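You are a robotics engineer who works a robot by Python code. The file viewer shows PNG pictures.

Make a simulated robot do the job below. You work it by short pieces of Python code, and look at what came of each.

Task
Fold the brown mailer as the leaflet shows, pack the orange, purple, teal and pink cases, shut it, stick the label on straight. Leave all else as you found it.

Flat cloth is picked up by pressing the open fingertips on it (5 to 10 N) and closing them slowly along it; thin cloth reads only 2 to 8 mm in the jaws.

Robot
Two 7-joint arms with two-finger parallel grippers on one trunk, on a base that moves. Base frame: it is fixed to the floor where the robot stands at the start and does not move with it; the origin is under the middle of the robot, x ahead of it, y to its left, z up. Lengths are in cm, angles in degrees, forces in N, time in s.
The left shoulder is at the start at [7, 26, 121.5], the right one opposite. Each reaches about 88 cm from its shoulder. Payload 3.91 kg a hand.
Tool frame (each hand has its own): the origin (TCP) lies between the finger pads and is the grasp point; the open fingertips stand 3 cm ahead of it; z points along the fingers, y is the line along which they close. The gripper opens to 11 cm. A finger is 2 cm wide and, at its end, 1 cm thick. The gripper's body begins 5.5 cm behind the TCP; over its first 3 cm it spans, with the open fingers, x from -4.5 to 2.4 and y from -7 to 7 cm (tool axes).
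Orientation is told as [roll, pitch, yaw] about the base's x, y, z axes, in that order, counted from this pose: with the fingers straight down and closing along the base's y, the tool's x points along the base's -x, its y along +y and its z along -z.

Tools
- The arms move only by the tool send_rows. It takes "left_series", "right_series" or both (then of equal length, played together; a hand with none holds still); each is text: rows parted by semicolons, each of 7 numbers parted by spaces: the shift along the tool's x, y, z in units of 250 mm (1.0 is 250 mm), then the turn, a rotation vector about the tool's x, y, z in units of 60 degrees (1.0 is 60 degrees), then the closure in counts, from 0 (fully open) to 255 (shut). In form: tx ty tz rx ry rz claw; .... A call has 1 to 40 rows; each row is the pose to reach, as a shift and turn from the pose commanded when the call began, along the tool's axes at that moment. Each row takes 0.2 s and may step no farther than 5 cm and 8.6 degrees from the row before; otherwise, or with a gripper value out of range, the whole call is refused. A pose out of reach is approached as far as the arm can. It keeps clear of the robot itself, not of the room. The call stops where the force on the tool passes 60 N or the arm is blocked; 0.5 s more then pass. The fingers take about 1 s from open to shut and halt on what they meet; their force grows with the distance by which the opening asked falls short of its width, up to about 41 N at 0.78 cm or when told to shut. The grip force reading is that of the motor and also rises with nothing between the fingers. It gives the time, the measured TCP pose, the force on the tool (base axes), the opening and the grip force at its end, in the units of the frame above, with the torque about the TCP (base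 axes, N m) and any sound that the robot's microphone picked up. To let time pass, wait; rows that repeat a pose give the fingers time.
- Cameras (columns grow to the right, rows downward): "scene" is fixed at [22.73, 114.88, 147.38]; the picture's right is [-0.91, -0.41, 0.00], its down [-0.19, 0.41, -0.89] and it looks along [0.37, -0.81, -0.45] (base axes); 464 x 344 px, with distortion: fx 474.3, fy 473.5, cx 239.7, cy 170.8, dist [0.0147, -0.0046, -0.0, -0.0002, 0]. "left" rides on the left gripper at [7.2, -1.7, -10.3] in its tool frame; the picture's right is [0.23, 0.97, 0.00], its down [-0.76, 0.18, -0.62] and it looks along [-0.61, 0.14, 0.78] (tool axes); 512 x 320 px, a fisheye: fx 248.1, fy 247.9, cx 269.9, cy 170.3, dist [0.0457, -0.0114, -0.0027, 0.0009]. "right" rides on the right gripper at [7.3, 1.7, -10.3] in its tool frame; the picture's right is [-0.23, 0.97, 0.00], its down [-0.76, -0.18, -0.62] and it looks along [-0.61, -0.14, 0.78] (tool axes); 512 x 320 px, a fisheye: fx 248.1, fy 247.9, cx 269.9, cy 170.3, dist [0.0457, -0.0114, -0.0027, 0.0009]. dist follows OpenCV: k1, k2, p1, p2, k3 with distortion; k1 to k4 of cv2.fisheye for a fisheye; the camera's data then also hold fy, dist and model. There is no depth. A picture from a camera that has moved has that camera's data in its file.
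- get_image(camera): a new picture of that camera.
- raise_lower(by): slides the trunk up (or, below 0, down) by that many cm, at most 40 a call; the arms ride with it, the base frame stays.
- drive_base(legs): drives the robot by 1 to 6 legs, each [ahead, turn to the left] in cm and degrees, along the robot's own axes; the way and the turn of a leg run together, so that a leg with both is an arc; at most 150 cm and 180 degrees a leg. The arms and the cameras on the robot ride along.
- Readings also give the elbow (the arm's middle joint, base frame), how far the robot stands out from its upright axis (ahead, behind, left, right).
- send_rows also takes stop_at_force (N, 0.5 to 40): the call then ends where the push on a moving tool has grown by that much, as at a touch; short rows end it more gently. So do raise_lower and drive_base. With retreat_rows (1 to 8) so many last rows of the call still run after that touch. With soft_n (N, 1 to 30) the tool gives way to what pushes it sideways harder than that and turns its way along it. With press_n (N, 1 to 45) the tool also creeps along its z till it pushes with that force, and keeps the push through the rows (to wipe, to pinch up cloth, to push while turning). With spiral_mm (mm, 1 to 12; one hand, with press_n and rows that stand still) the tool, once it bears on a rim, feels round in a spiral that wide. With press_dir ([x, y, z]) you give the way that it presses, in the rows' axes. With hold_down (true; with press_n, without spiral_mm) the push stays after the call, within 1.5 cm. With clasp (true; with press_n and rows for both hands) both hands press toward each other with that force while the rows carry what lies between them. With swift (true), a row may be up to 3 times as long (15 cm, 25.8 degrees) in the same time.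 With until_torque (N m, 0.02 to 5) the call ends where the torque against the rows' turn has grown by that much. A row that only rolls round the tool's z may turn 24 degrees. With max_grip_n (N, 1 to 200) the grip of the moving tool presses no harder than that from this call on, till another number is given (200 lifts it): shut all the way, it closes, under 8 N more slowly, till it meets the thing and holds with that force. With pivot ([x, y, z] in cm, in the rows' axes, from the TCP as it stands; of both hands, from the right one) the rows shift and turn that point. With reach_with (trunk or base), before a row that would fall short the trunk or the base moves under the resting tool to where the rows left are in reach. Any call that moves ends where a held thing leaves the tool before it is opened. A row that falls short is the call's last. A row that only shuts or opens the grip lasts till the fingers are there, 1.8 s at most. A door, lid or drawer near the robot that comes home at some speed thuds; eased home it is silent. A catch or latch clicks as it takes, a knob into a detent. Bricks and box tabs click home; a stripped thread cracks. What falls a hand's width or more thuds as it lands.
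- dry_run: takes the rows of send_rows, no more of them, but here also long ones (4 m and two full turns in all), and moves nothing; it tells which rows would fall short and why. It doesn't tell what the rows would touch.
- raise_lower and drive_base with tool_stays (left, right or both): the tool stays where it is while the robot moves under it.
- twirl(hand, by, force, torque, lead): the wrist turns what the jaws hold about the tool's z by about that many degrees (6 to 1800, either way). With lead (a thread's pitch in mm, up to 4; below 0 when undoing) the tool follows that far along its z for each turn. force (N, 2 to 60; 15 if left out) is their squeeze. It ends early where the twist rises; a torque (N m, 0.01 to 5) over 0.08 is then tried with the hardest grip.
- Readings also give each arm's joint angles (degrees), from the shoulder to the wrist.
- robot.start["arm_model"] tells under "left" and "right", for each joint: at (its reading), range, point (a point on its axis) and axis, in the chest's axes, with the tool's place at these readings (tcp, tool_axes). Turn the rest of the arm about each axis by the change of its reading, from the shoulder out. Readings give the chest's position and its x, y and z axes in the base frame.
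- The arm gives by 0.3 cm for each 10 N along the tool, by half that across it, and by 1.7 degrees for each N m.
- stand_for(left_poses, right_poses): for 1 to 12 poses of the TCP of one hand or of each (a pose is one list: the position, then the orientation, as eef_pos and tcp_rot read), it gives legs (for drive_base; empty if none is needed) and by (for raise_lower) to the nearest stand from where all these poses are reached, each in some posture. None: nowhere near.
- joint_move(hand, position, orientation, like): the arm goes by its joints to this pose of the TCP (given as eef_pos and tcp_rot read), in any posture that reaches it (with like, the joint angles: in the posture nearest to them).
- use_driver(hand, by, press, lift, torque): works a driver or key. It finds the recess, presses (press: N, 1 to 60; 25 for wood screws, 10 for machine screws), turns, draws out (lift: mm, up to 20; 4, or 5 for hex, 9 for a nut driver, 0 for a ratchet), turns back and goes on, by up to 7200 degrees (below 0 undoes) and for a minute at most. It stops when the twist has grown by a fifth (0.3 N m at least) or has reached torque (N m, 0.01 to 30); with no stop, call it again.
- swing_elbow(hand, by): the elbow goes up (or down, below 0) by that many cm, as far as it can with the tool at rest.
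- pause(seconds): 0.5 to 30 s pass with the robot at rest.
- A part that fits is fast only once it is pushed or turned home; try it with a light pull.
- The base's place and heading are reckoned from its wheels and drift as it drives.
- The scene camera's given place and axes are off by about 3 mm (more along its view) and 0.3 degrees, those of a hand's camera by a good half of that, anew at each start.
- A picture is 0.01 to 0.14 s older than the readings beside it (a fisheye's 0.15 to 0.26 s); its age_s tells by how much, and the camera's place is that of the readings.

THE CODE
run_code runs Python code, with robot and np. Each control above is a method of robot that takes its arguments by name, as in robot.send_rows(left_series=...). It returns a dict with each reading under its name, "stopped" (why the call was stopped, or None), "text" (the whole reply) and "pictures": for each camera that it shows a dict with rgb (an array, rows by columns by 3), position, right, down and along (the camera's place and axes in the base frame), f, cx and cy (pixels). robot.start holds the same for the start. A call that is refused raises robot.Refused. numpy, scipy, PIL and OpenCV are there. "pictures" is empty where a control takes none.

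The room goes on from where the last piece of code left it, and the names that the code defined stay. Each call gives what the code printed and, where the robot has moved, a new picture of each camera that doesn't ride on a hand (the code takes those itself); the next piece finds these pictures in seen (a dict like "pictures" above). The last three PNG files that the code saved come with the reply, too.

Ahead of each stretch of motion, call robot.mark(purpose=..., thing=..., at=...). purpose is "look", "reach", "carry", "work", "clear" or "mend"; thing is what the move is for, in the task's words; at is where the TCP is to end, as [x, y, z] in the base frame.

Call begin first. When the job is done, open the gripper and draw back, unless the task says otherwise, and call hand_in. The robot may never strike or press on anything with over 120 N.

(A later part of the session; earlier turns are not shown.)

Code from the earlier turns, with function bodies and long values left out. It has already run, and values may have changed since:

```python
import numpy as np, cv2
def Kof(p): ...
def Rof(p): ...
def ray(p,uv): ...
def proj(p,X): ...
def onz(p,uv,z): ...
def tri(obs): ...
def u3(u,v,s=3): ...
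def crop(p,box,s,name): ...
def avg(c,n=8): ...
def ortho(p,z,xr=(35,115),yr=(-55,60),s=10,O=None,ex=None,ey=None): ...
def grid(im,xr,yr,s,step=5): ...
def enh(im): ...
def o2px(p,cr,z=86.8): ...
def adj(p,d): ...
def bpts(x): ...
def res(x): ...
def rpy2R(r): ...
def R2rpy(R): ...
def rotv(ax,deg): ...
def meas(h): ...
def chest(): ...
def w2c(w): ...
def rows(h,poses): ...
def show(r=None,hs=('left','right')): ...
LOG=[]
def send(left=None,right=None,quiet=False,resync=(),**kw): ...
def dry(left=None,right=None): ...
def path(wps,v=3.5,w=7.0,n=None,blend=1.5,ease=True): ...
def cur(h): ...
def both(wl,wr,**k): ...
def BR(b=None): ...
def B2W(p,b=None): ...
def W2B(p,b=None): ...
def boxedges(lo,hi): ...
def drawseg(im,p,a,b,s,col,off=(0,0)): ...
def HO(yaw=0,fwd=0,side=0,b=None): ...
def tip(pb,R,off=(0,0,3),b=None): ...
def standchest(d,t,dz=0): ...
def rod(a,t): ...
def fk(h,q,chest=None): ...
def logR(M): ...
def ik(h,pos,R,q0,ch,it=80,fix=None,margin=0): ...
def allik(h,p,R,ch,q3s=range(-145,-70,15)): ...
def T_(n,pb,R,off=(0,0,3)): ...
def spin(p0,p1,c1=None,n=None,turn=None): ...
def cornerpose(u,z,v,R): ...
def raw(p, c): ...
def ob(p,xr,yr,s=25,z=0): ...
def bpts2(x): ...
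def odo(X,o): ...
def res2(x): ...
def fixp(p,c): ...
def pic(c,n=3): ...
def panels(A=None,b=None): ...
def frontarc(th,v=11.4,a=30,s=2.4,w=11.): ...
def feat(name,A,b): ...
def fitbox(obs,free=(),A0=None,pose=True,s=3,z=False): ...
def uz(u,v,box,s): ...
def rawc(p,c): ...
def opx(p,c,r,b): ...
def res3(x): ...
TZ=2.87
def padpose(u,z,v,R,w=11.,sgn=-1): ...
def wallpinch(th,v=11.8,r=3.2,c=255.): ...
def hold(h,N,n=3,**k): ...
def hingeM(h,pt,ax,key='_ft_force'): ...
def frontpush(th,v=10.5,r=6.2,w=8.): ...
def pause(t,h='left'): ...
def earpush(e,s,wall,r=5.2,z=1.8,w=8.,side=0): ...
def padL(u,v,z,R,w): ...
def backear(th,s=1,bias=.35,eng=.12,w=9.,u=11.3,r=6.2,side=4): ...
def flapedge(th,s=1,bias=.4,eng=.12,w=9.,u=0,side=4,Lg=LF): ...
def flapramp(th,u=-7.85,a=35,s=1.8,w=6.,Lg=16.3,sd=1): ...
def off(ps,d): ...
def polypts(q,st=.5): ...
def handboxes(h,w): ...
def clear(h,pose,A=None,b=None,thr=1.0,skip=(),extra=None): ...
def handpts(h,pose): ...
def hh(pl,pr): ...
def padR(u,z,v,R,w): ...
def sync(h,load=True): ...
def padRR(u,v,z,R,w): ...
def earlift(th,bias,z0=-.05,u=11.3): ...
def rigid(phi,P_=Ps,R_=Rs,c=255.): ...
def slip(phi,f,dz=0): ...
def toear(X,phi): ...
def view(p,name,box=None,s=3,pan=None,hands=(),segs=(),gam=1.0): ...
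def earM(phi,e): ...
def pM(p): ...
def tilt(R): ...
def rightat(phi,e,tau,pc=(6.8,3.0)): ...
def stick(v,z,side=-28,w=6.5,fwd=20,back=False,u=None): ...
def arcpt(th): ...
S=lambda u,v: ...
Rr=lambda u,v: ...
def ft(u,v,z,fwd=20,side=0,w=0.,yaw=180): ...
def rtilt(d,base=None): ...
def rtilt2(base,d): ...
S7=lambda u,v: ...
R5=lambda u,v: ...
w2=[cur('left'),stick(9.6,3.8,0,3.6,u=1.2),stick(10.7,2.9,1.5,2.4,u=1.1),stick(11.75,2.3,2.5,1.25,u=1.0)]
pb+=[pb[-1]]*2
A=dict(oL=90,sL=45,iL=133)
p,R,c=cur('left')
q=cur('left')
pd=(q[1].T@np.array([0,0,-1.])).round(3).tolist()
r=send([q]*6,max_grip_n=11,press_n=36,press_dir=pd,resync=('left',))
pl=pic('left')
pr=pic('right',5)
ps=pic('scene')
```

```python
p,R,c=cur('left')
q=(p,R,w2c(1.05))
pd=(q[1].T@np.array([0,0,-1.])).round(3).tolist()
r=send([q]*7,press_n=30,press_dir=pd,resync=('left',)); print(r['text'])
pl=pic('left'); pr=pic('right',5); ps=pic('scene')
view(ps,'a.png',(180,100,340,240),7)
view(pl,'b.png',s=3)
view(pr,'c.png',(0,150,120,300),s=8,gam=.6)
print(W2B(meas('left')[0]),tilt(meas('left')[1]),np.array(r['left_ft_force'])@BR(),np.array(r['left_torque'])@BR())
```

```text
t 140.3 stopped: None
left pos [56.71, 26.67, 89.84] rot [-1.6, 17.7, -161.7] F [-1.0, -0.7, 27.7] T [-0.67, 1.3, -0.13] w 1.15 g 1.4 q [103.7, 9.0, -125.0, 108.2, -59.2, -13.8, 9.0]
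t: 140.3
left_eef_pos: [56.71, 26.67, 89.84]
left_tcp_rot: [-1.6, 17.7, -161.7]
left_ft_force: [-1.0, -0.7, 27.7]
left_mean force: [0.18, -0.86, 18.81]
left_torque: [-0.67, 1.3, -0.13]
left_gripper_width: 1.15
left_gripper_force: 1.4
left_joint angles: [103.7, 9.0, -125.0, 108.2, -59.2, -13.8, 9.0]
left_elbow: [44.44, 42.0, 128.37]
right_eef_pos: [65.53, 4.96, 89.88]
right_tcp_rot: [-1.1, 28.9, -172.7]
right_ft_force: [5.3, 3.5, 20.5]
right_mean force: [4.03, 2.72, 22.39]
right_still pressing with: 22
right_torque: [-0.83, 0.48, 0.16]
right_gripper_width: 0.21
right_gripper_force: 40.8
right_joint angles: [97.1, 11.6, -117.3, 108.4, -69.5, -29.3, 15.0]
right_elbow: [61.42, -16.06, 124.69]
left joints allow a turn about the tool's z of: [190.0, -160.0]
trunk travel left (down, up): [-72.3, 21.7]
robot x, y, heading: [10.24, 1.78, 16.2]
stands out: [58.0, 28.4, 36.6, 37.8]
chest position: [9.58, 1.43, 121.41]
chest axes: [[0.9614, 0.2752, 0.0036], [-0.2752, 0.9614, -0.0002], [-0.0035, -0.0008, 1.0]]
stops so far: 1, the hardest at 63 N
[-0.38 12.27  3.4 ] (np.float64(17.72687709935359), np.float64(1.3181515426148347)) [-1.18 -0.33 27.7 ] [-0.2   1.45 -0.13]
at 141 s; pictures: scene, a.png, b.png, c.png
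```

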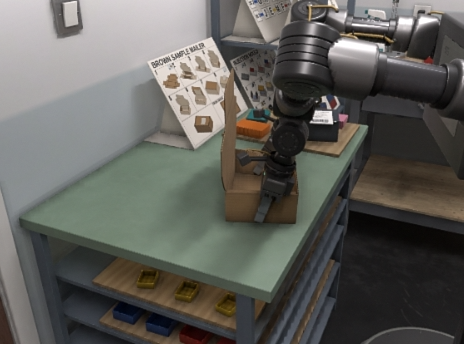

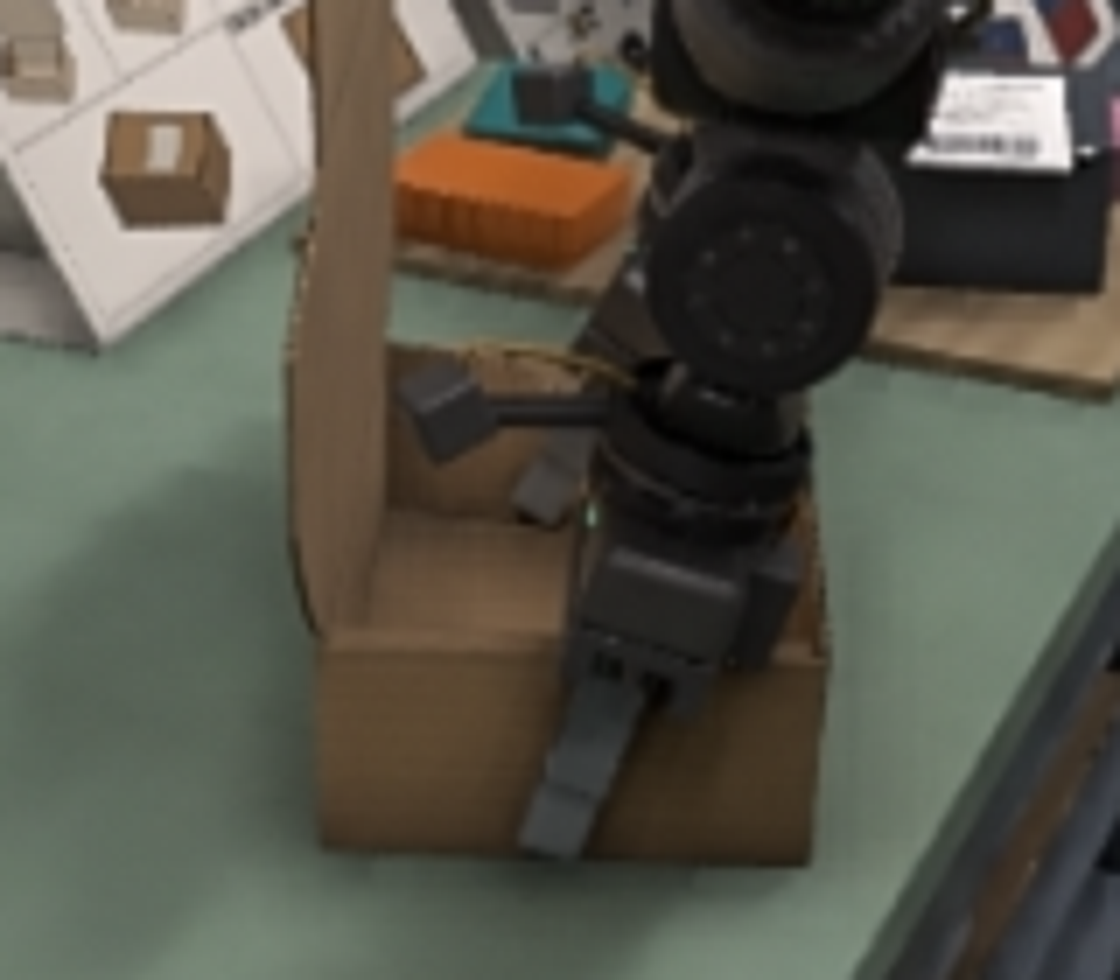

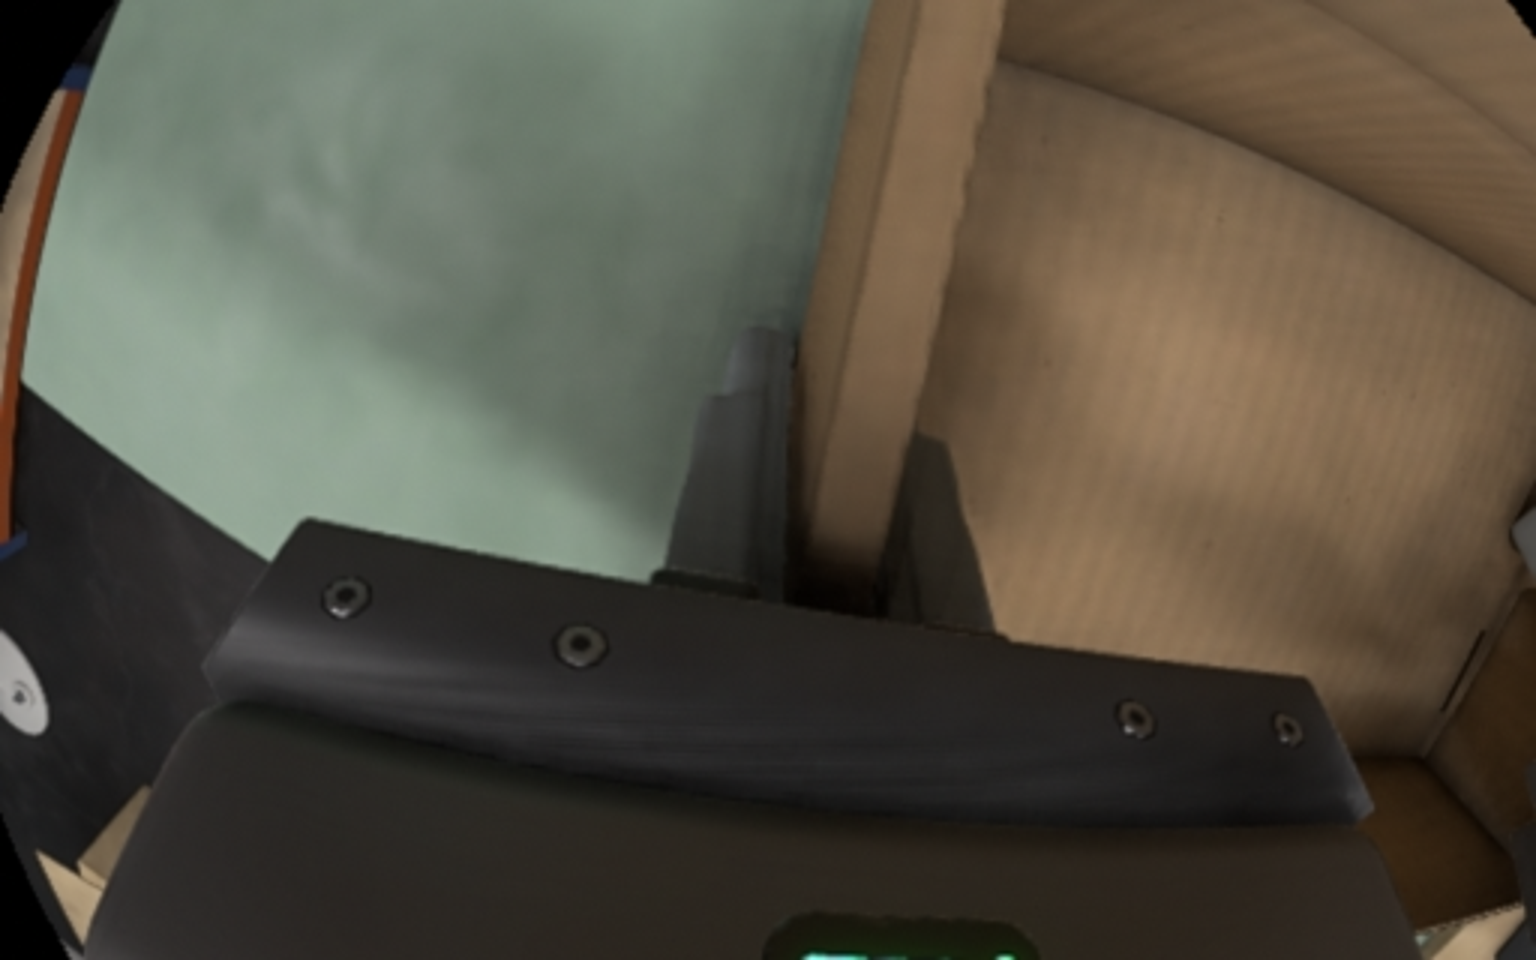

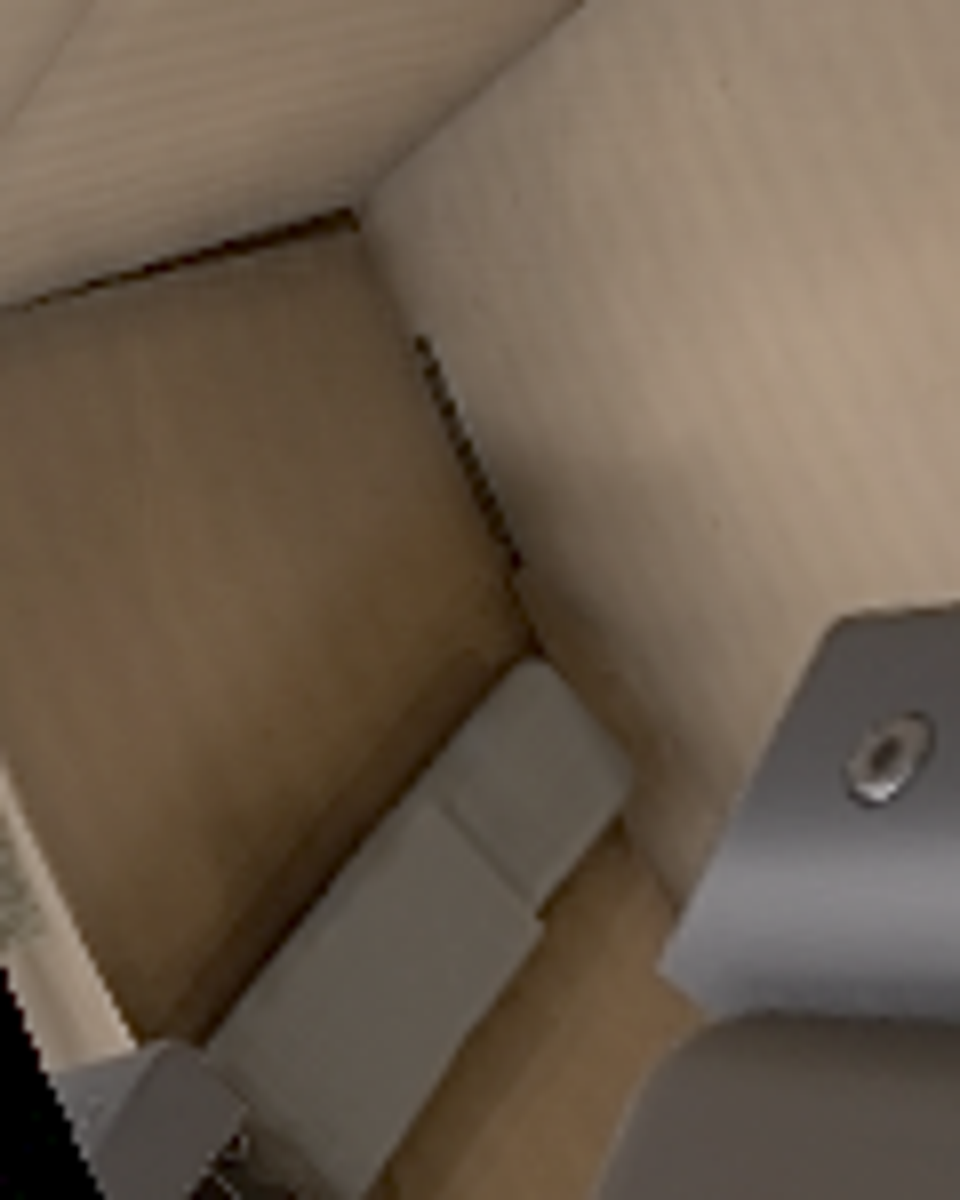

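```python
print([ (i,[l for l in t.split('\n') if 'sound' in l.lower() or 'click' in l.lower() or 'heard' in l.lower()]) for i,t in enumerate(LOG) if 'sound' in t.lower() or 'click' in t.lower() or 'heard' in t.lower()])
p,R,c=cur('left')
q=(p,R,255.)
pd=(q[1].T@np.array([0,0,-1.])).round(3).tolist()
r=send([q]*6,press_n=30,press_dir=pd,max_grip_n=200,resync=('left',)); print(r['text'])
pl=pic('left'); pr=pic('right',8); ps=pic('scene')
view(pl,'b.png',s=3)
view(pr,'c.png',(20,160,100,260),s=12,gam=.6)
print(W2B(meas('left')[0]),tilt(meas('left')[1]),np.array(r['left_ft_force'])@BR(),np.array(r['left_torque'])@BR())
```

```text
[]
t 143.2 stopped: None
left pos [56.84, 26.56, 89.75] rot [-0.6, 17.5, -160.7] F [-0.5, 0.3, 29.1] T [-1.29, 1.17, 0.08] w 0.86 g 41.3 q [103.5, 9.6, -124.7, 108.3, -58.7, -13.8, 9.2]
t: 143.2
left_eef_pos: [56.84, 26.56, 89.75]
left_tcp_rot: [-0.6, 17.5, -160.7]
left_ft_force: [-0.5, 0.3, 29.1]
left_mean force: [-0.52, 0.31, 28.94]
left_torque: [-1.29, 1.17, 0.08]
left_gripper_width: 0.86
left_gripper_force: 41.3
left_joint angles: [103.5, 9.6, -124.7, 108.3, -58.7, -13.8, 9.2]
left_elbow: [44.02, 42.3, 128.35]
right_eef_pos: [65.53, 4.95, 89.88]
right_tcp_rot: [-1.1, 28.9, -172.7]
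right_ft_force: [5.0, 2.6, 21.6]
right_mean force: [5.11, 2.69, 21.62]
right_still pressing with: 22
right_torque: [-0.84, 0.39, 0.18]
right_gripper_width: 0.21
right_gripper_force: 41.4
right_joint angles: [97.1, 11.6, -117.3, 108.4, -69.6, -29.3, 15.0]
right_elbow: [61.42, -16.06, 124.69]
left joints allow a turn about the tool's z of: [190.0, -160.0]
trunk travel left (down, up): [-72.3, 21.7]
robot x, y, heading: [10.24, 1.78, 16.2]
stands out: [58.0, 28.4, 37.0, 37.8]
chest position: [9.74, 1.39, 121.39]
chest axes: [[0.9614, 0.2751, 0.0035], [-0.2751, 0.9614, -0.0004], [-0.0034, -0.0006, 1.0]]
stops so far: 1, the hardest at 63 N
[-0.29 12.12  3.31] (np.float64(17.5012743521946), np.float64(0.5875124170683749)) [-0.37  0.45 29.1 ] [-0.83  1.53  0.08]
at 143 s; pictures: scene, b.png, c.png
```

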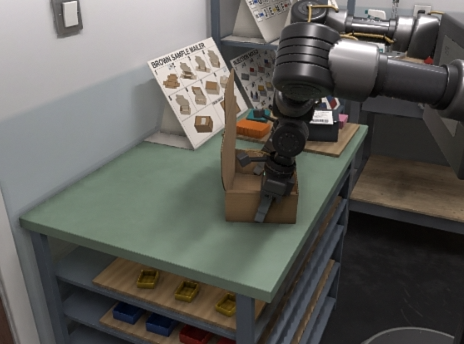

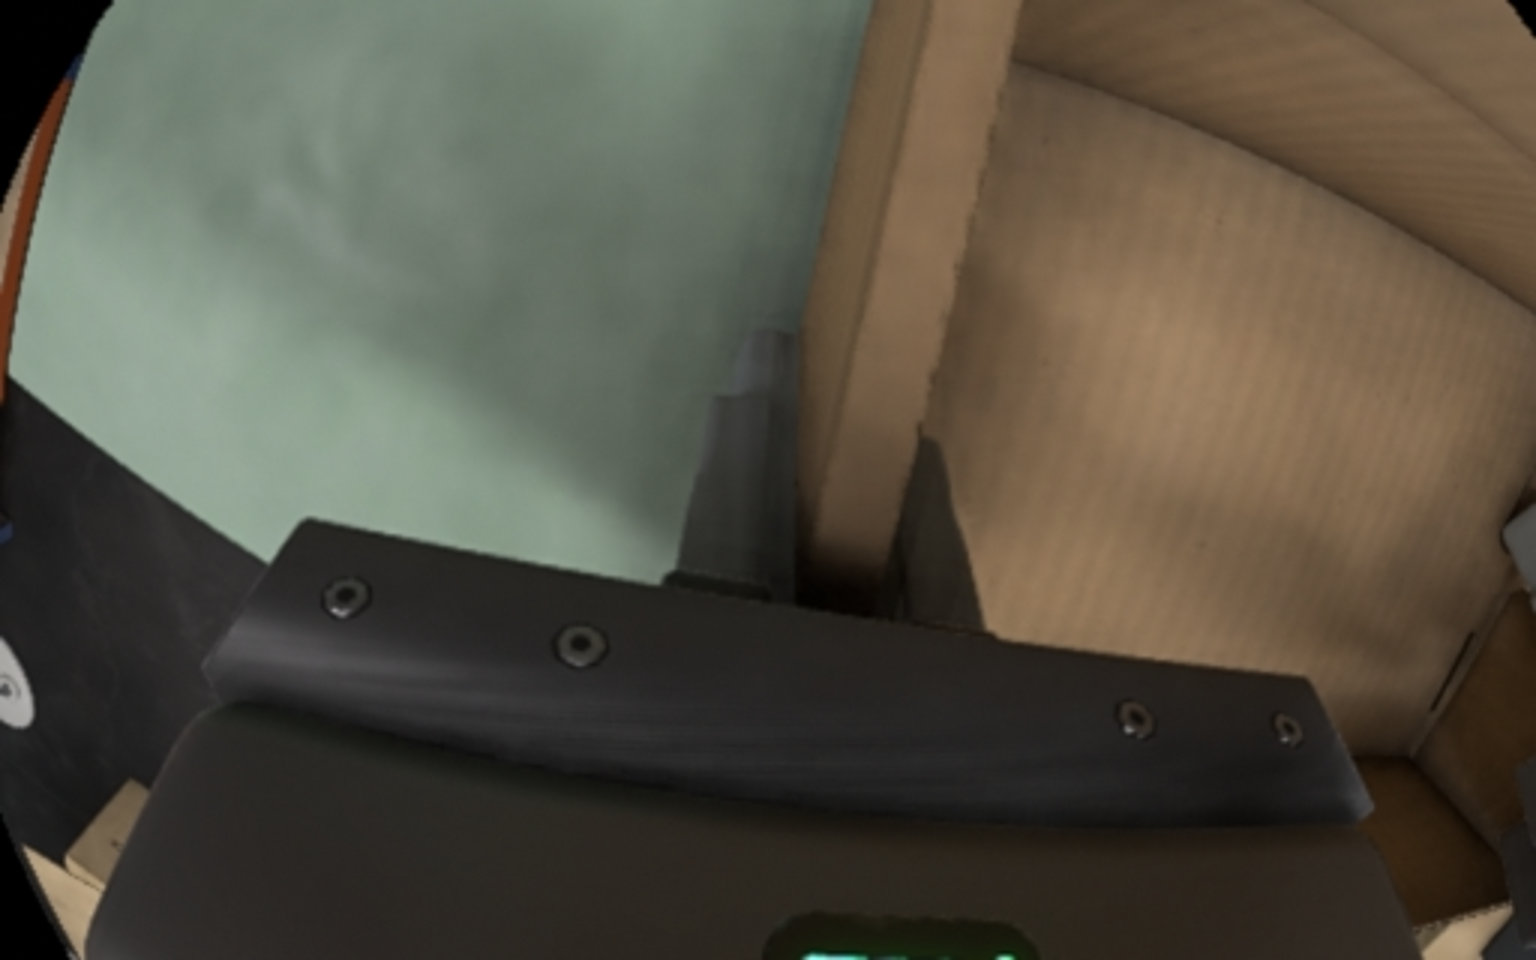

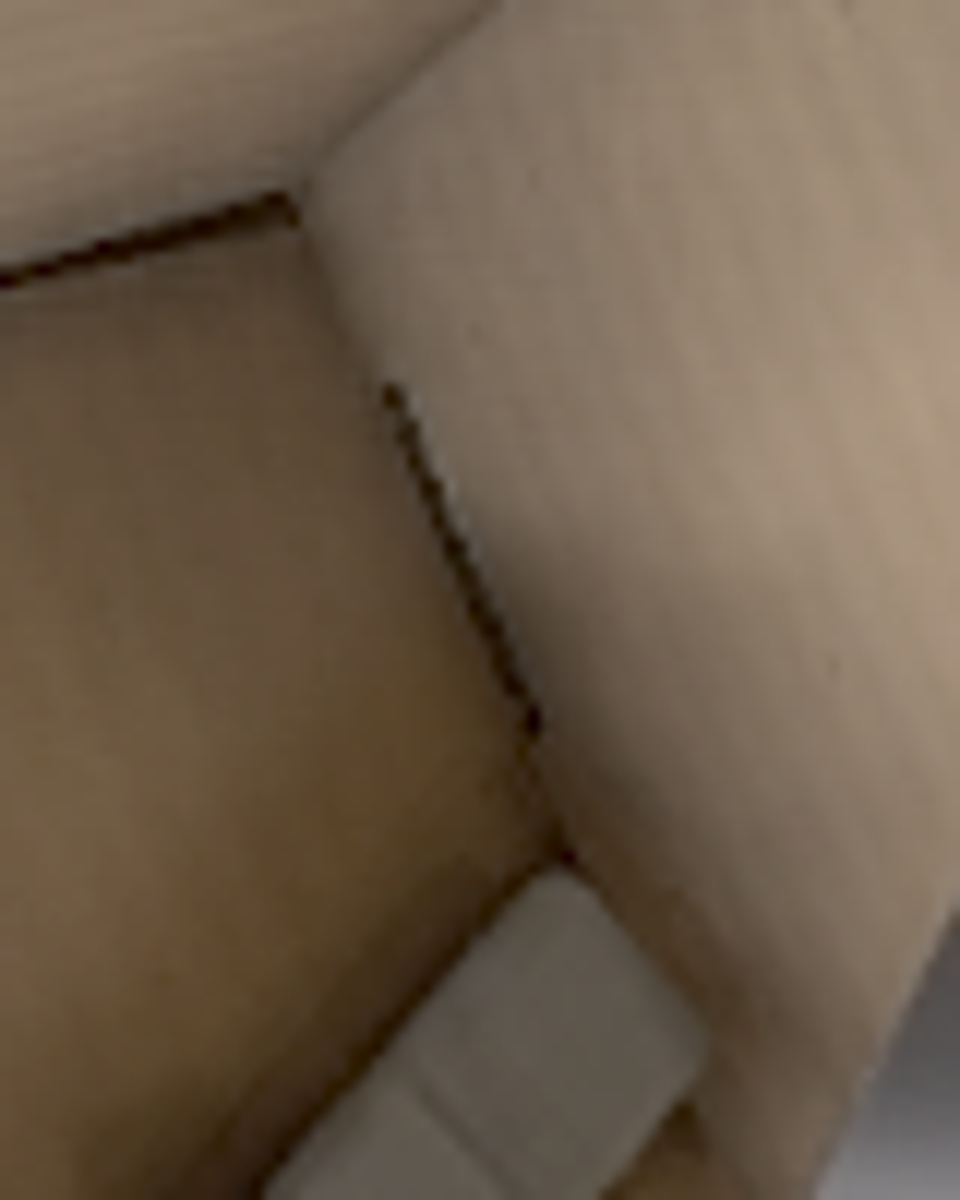

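```python
print([k for k in r.keys()])
p,R=meas('left')
R1=HO(180,19,0.5)
q=(p+BR()@np.array([0.1,-0.15,.7]),R1,w2c(2.6))
r=send([(cur('left')[0],cur('left')[1],w2c(2.6)),q,q,q]); print(r['text'])
pl=pic('left'); pr=pic('right',8); ps=pic('scene')
view(ps,'a.png',(180,100,340,240),7)
view(pl,'b.png',s=3)
view(pr,'c.png',(20,160,100,260),s=12,gam=.6)
print(W2B(meas('left')[0]),tilt(meas('left')[1]),np.array(r['left_ft_force'])@BR(),np.array(r['left_torque'])@BR())
```

```text
['stopped', 'text', 't', 'left_eef_pos', 'left_tcp_rot', 'left_ft_force', 'left_mean force', 'left_torque', 'left_gripper_width', 'left_gripper_force', 'left_joint angles', 'left_elbow', 'right_eef_pos', 'right_tcp_rot', 'right_ft_force', 'right_mean force', 'right_still pressing with', 'right_torque', 'right_gripper_width', 'right_gripper_force', 'right_joint angles', 'right_elbow', "left joints allow a turn about the tool's z of", 'trunk travel left (down, up)', 'robot x, y, heading', 'stands out', 'chest position', 'chest axes', 'stops so far', 'pictures']
t 144.4 stopped: None
left pos [56.72, 26.66, 90.06] rot [-1.2, 17.9, -161.2] F [-0.2, -0.4, 4.3] T [-0.18, 0.22, -0.09] w 2.57 g 0.9 q [104.0, 9.2, -124.5, 108.9, -59.6, -14.2, 9.8]
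t: 144.4
left_eef_pos: [56.72, 26.66, 90.06]
left_tcp_rot: [-1.2, 17.9, -161.2]
left_ft_force: [-0.2, -0.4, 4.3]
left_mean force: [-0.67, 0.66, 3.55]
left_torque: [-0.18, 0.22, -0.09]
left_gripper_width: 2.57
left_gripper_force: 0.9
left_joint angles: [104.0, 9.2, -124.5, 108.9, -59.6, -14.2, 9.8]
left_elbow: [44.29, 41.9, 128.67]
right_eef_pos: [65.52, 4.99, 89.88]
right_tcp_rot: [-1.0, 28.9, -172.8]
right_ft_force: [1.9, 1.8, 22.2]
right_mean force: [1.53, 1.02, 23.7]
right_still pressing with: 22
right_torque: [-0.82, 0.25, 0.04]
right_gripper_width: 0.21
right_gripper_force: 40.6
right_joint angles: [97.2, 11.5, -117.3, 108.8, -69.9, -29.4, 15.6]
right_elbow: [61.23, -16.08, 124.85]
left joints allow a turn about the tool's z of: [190.0, -160.0]
trunk travel left (down, up): [-72.3, 21.7]
robot x, y, heading: [10.23, 1.78, 16.2]
stands out: [57.9, 28.4, 36.9, 37.7]
chest position: [9.77, 1.45, 121.39]
chest axes: [[0.9615, 0.275, 0.002], [-0.275, 0.9615, -0.0008], [-0.0021, 0.0002, 1.0]]
stops so far: 1, the hardest at 63 N
[-0.37 12.26  3.62] (np.float64(17.911576499271945), np.float64(1.0569169066613557)) [-0.32 -0.31  4.3 ] [-0.1   0.27 -0.09]
at 144 s; pictures: scene, a.png, b.png, c.png
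```

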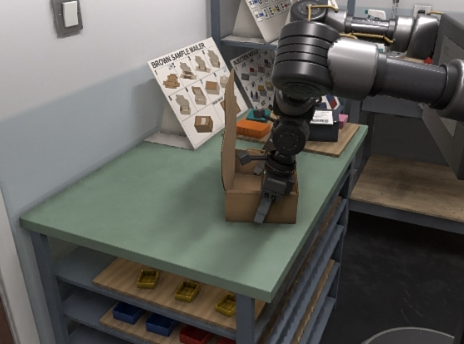

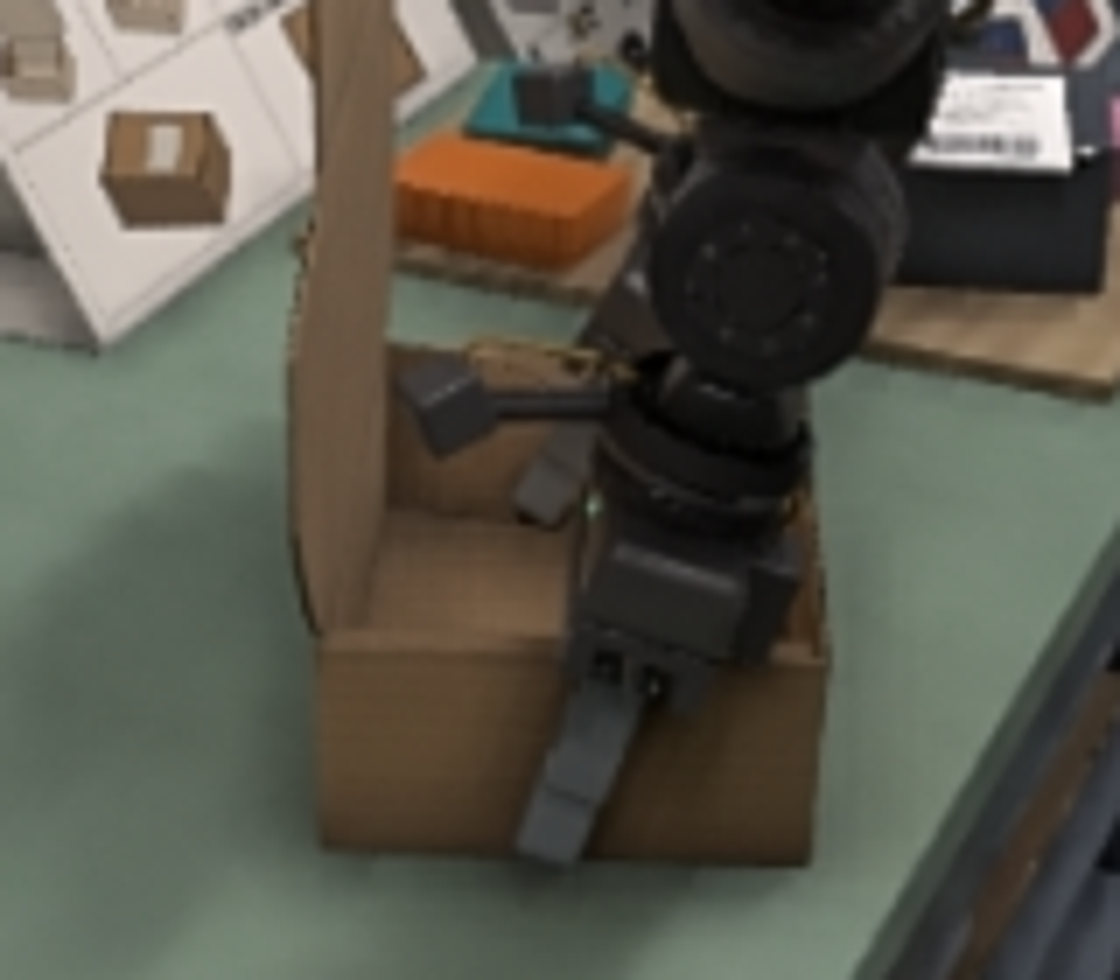

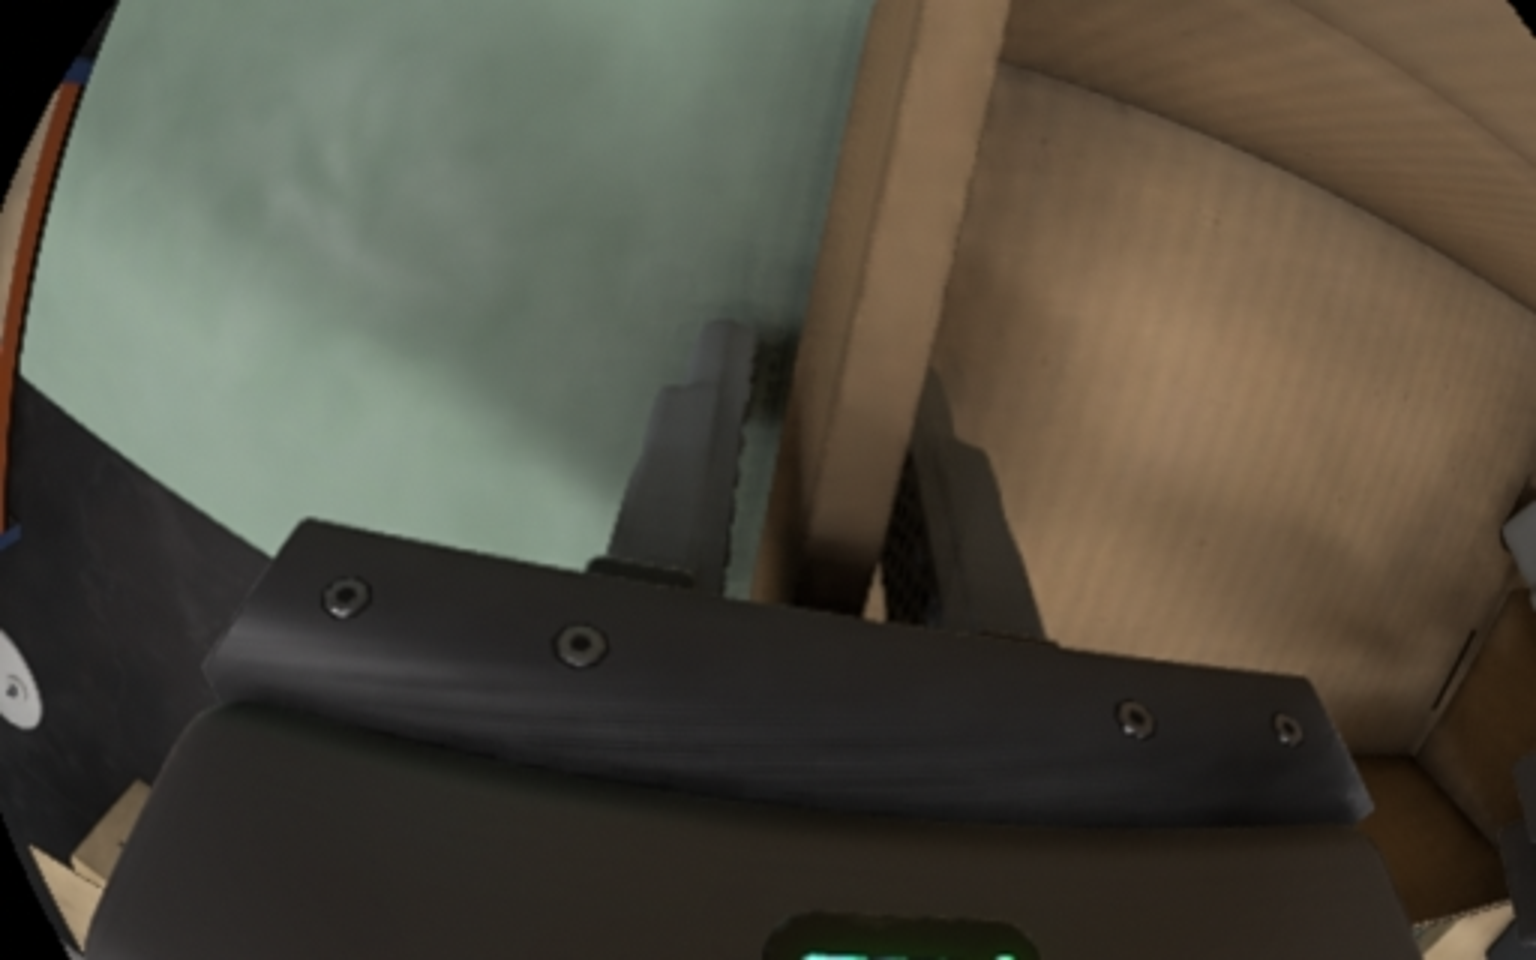

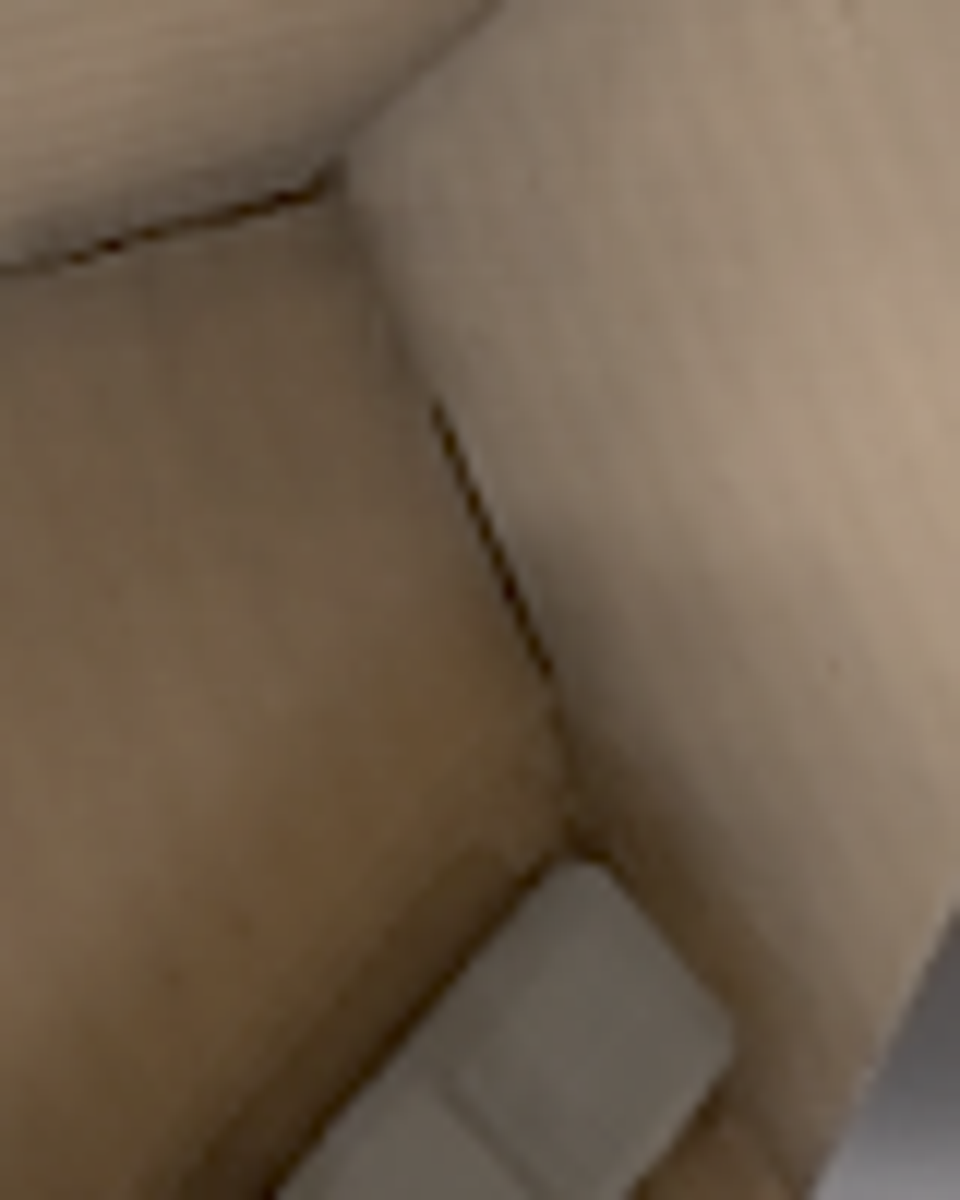

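```python
sync('left')
R1=HO(180,19,5.5); p1=B2W([-0.2,12.35,4.05])
c0=cur('left')
ps_=[(c0[0]*.4+p1*.6,HO(180,18.6,3.8),w2c(2.2)),(p1,R1,255.),(p1,R1,255.),(p1,R1,255.)]
r=send(ps_,max_grip_n=14); print(r['text'])
pl=pic('left'); pr=pic('right',8)
view(pl,'b.png',s=3)
view(pr,'c.png',(20,160,100,260),s=12,gam=.6)
print(W2B(meas('left')[0]),tilt(meas('left')[1]),np.array(r['left_ft_force'])@BR(),np.array(r['left_torque'])@BR())
```

```text
t 146.1 stopped: None
left pos [57.0, 26.73, 90.68] rot [-4.2, 19.4, -162.3] F [2.1, -3.4, 0.6] T [-0.65, -0.09, -0.08] w 1.14 g 10.4 q [104.9, 7.1, -124.9, 108.5, -62.0, -13.9, 11.3]
t: 146.1
left_eef_pos: [57.0, 26.73, 90.68]
left_tcp_rot: [-4.2, 19.4, -162.3]
left_ft_force: [2.1, -3.4, 0.6]
left_mean force: [0.5, -3.32, 0.01]
left_torque: [-0.65, -0.09, -0.08]
left_gripper_width: 1.14
left_gripper_force: 10.4
left_joint angles: [104.9, 7.1, -124.9, 108.5, -62.0, -13.9, 11.3]
left_elbow: [44.67, 40.7, 129.25]
right_eef_pos: [65.53, 4.97, 89.9]
right_tcp_rot: [-1.6, 28.9, -173.1]
right_ft_force: [1.3, 1.4, 23.3]
right_mean force: [1.26, 0.85, 23.22]
right_still pressing with: 22
right_torque: [-0.53, 0.34, 0.14]
right_gripper_width: 0.19
right_gripper_force: 40.8
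right_joint angles: [97.2, 12.0, -117.1, 109.0, -69.4, -29.6, 15.3]
right_elbow: [61.37, -16.34, 124.61]
left joints allow a turn about the tool's z of: [190.0, -160.0]
trunk travel left (down, up): [-72.3, 21.7]
robot x, y, heading: [10.24, 1.78, 16.2]
stands out: [57.9, 28.4, 35.6, 38.1]
chest position: [9.81, 1.4, 121.42]
chest axes: [[0.9614, 0.275, 0.0017], [-0.275, 0.9614, -0.0002], [-0.0017, -0.0003, 1.0]]
stops so far: 1, the hardest at 63 N
[-0.09 12.23  4.24] (np.float64(19.511669803983725), np.float64(3.8431746784639906)) [ 0.85 -3.9   0.6 ] [-0.64  0.13 -0.08]
at 146 s; pictures: scene, b.png, c.png
```

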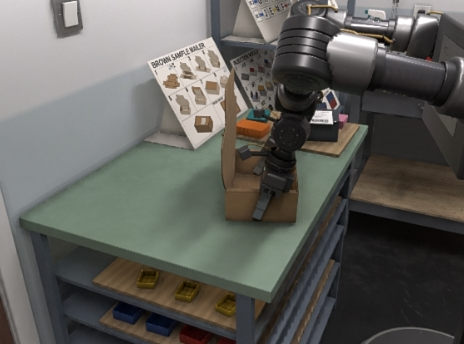

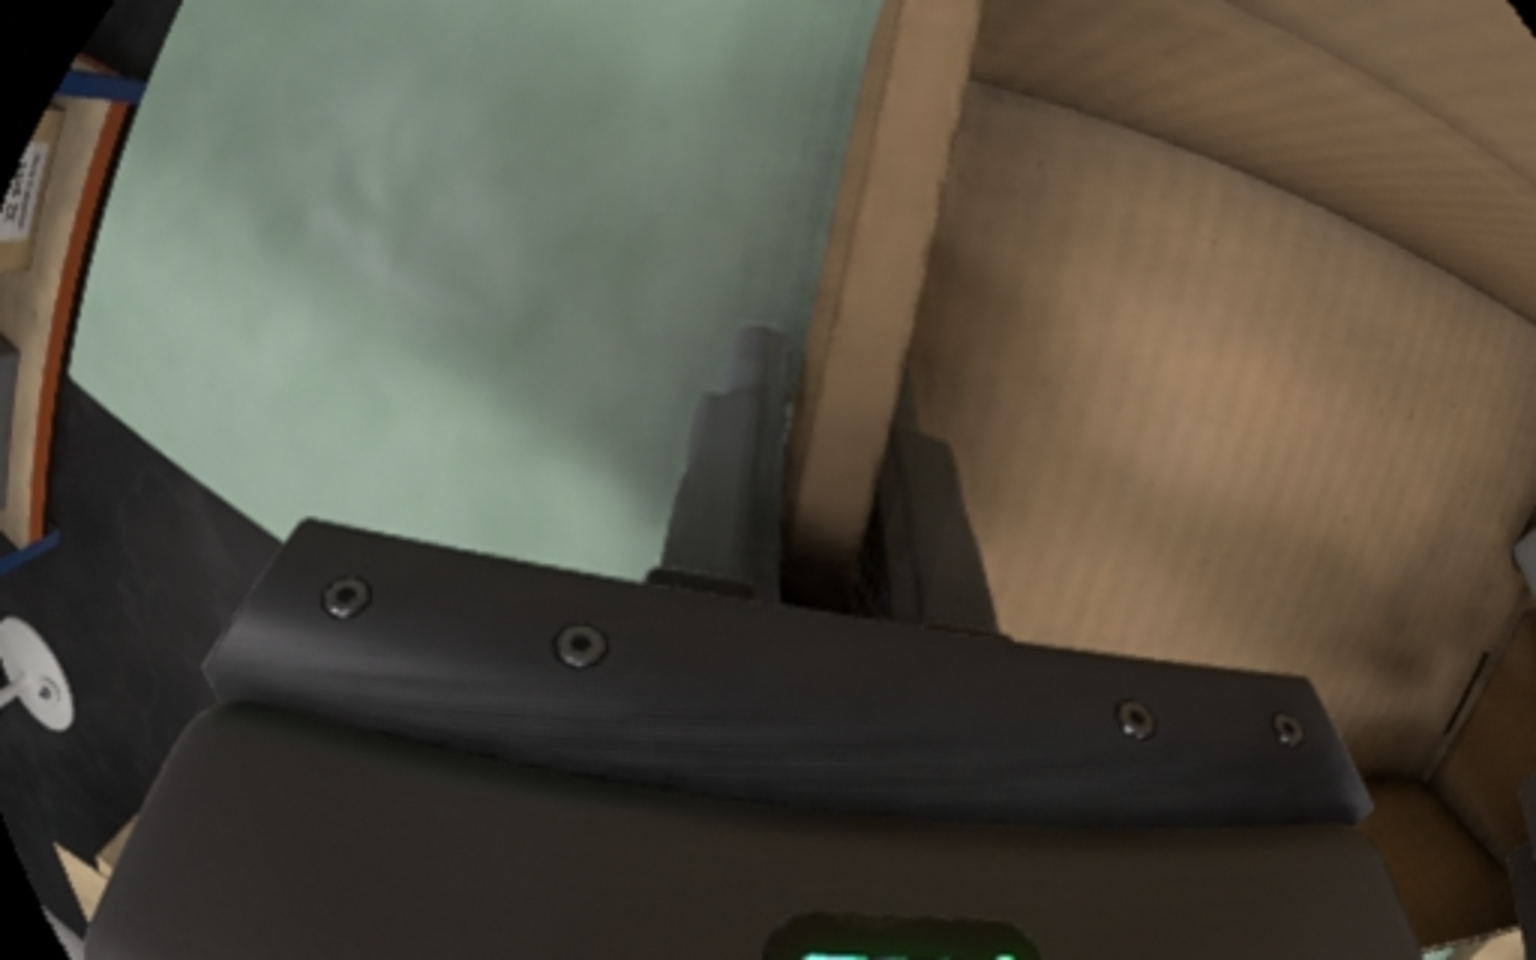

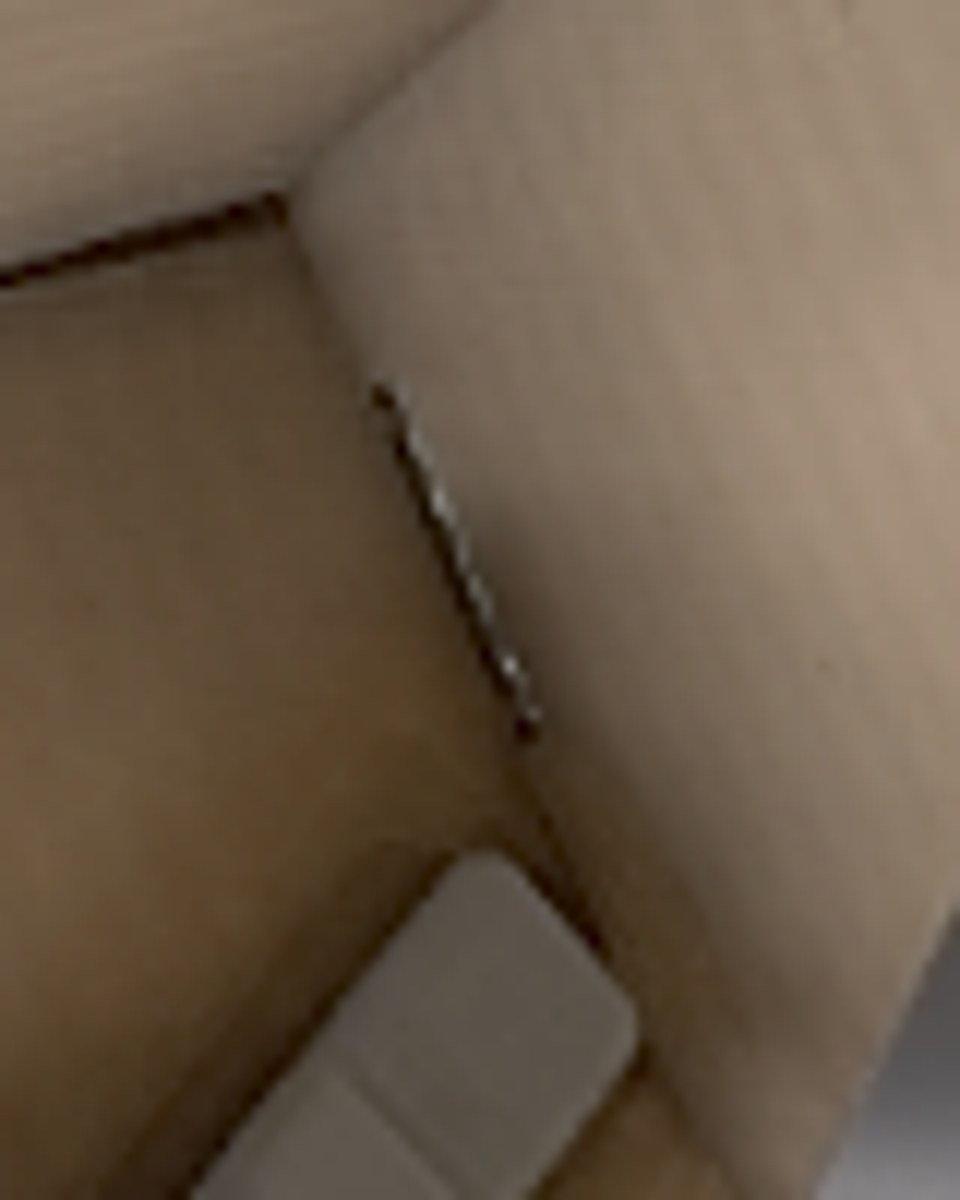

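```python
q=cur('left')
pd=(q[1].T@np.array([0,0,-1.])).round(3).tolist()
r=send([q]*9,press_n=42,press_dir=pd,resync=('left',)); print(r['text'])
pl=pic('left'); pr=pic('right',8)
view(pl,'b.png',s=3)
view(pr,'c.png',(20,160,100,260),s=12,gam=.6)
view(pr,'a.png',(440,0,512,160),s=7,gam=.7)
print(W2B(meas('left')[0]),tilt(meas('left')[1]),np.array(r['left_ft_force'])@BR(),np.array(r['left_torque'])@BR())
```

```text
t 148.0 stopped: None
left pos [57.04, 26.67, 89.72] rot [-3.0, 17.7, -161.9] F [-1.3, 2.0, 40.3] T [-1.43, 0.79, -0.17] w 1.14 g 12.3 q [103.3, 8.1, -124.6, 106.9, -60.7, -13.0, 8.8]
t: 148.0
left_eef_pos: [57.04, 26.67, 89.72]
left_tcp_rot: [-3.0, 17.7, -161.9]
left_ft_force: [-1.3, 2.0, 40.3]
left_mean force: [-1.79, 0.94, 28.97]
left_torque: [-1.43, 0.79, -0.17]
left_gripper_width: 1.14
left_gripper_force: 12.3
left_joint angles: [103.3, 8.1, -124.6, 106.9, -60.7, -13.0, 8.8]
left_elbow: [44.72, 41.27, 128.33]
right_eef_pos: [65.51, 4.98, 89.88]
right_tcp_rot: [-1.1, 29.1, -172.8]
right_ft_force: [7.1, 4.5, 22.7]
right_mean force: [5.64, 3.0, 22.24]
right_still pressing with: 22
right_torque: [-0.85, 0.42, 0.16]
right_gripper_width: 0.18
right_gripper_force: 40.5
right_joint angles: [97.0, 11.6, -117.3, 108.3, -69.6, -29.5, 14.9]
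right_elbow: [61.15, -16.19, 124.32]
left joints allow a turn about the tool's z of: [190.0, -160.0]
trunk travel left (down, up): [-72.3, 21.7]
robot x, y, heading: [10.24, 1.78, 16.2]
stands out: [58.2, 28.4, 36.1, 37.8]
chest position: [9.58, 1.31, 121.41]
chest axes: [[0.9614, 0.2751, 0.0045], [-0.2751, 0.9614, -0.0007], [-0.0045, -0.0006, 1.0]]
stops so far: 1, the hardest at 63 N
[-0.07 12.16  3.28] (np.float64(17.761988994699074), np.float64(2.724004115255937)) [-0.56  2.32 40.3 ] [-1.09  1.22 -0.17]
at 148 s; pictures: scene, b.png, c.png, a.png
```

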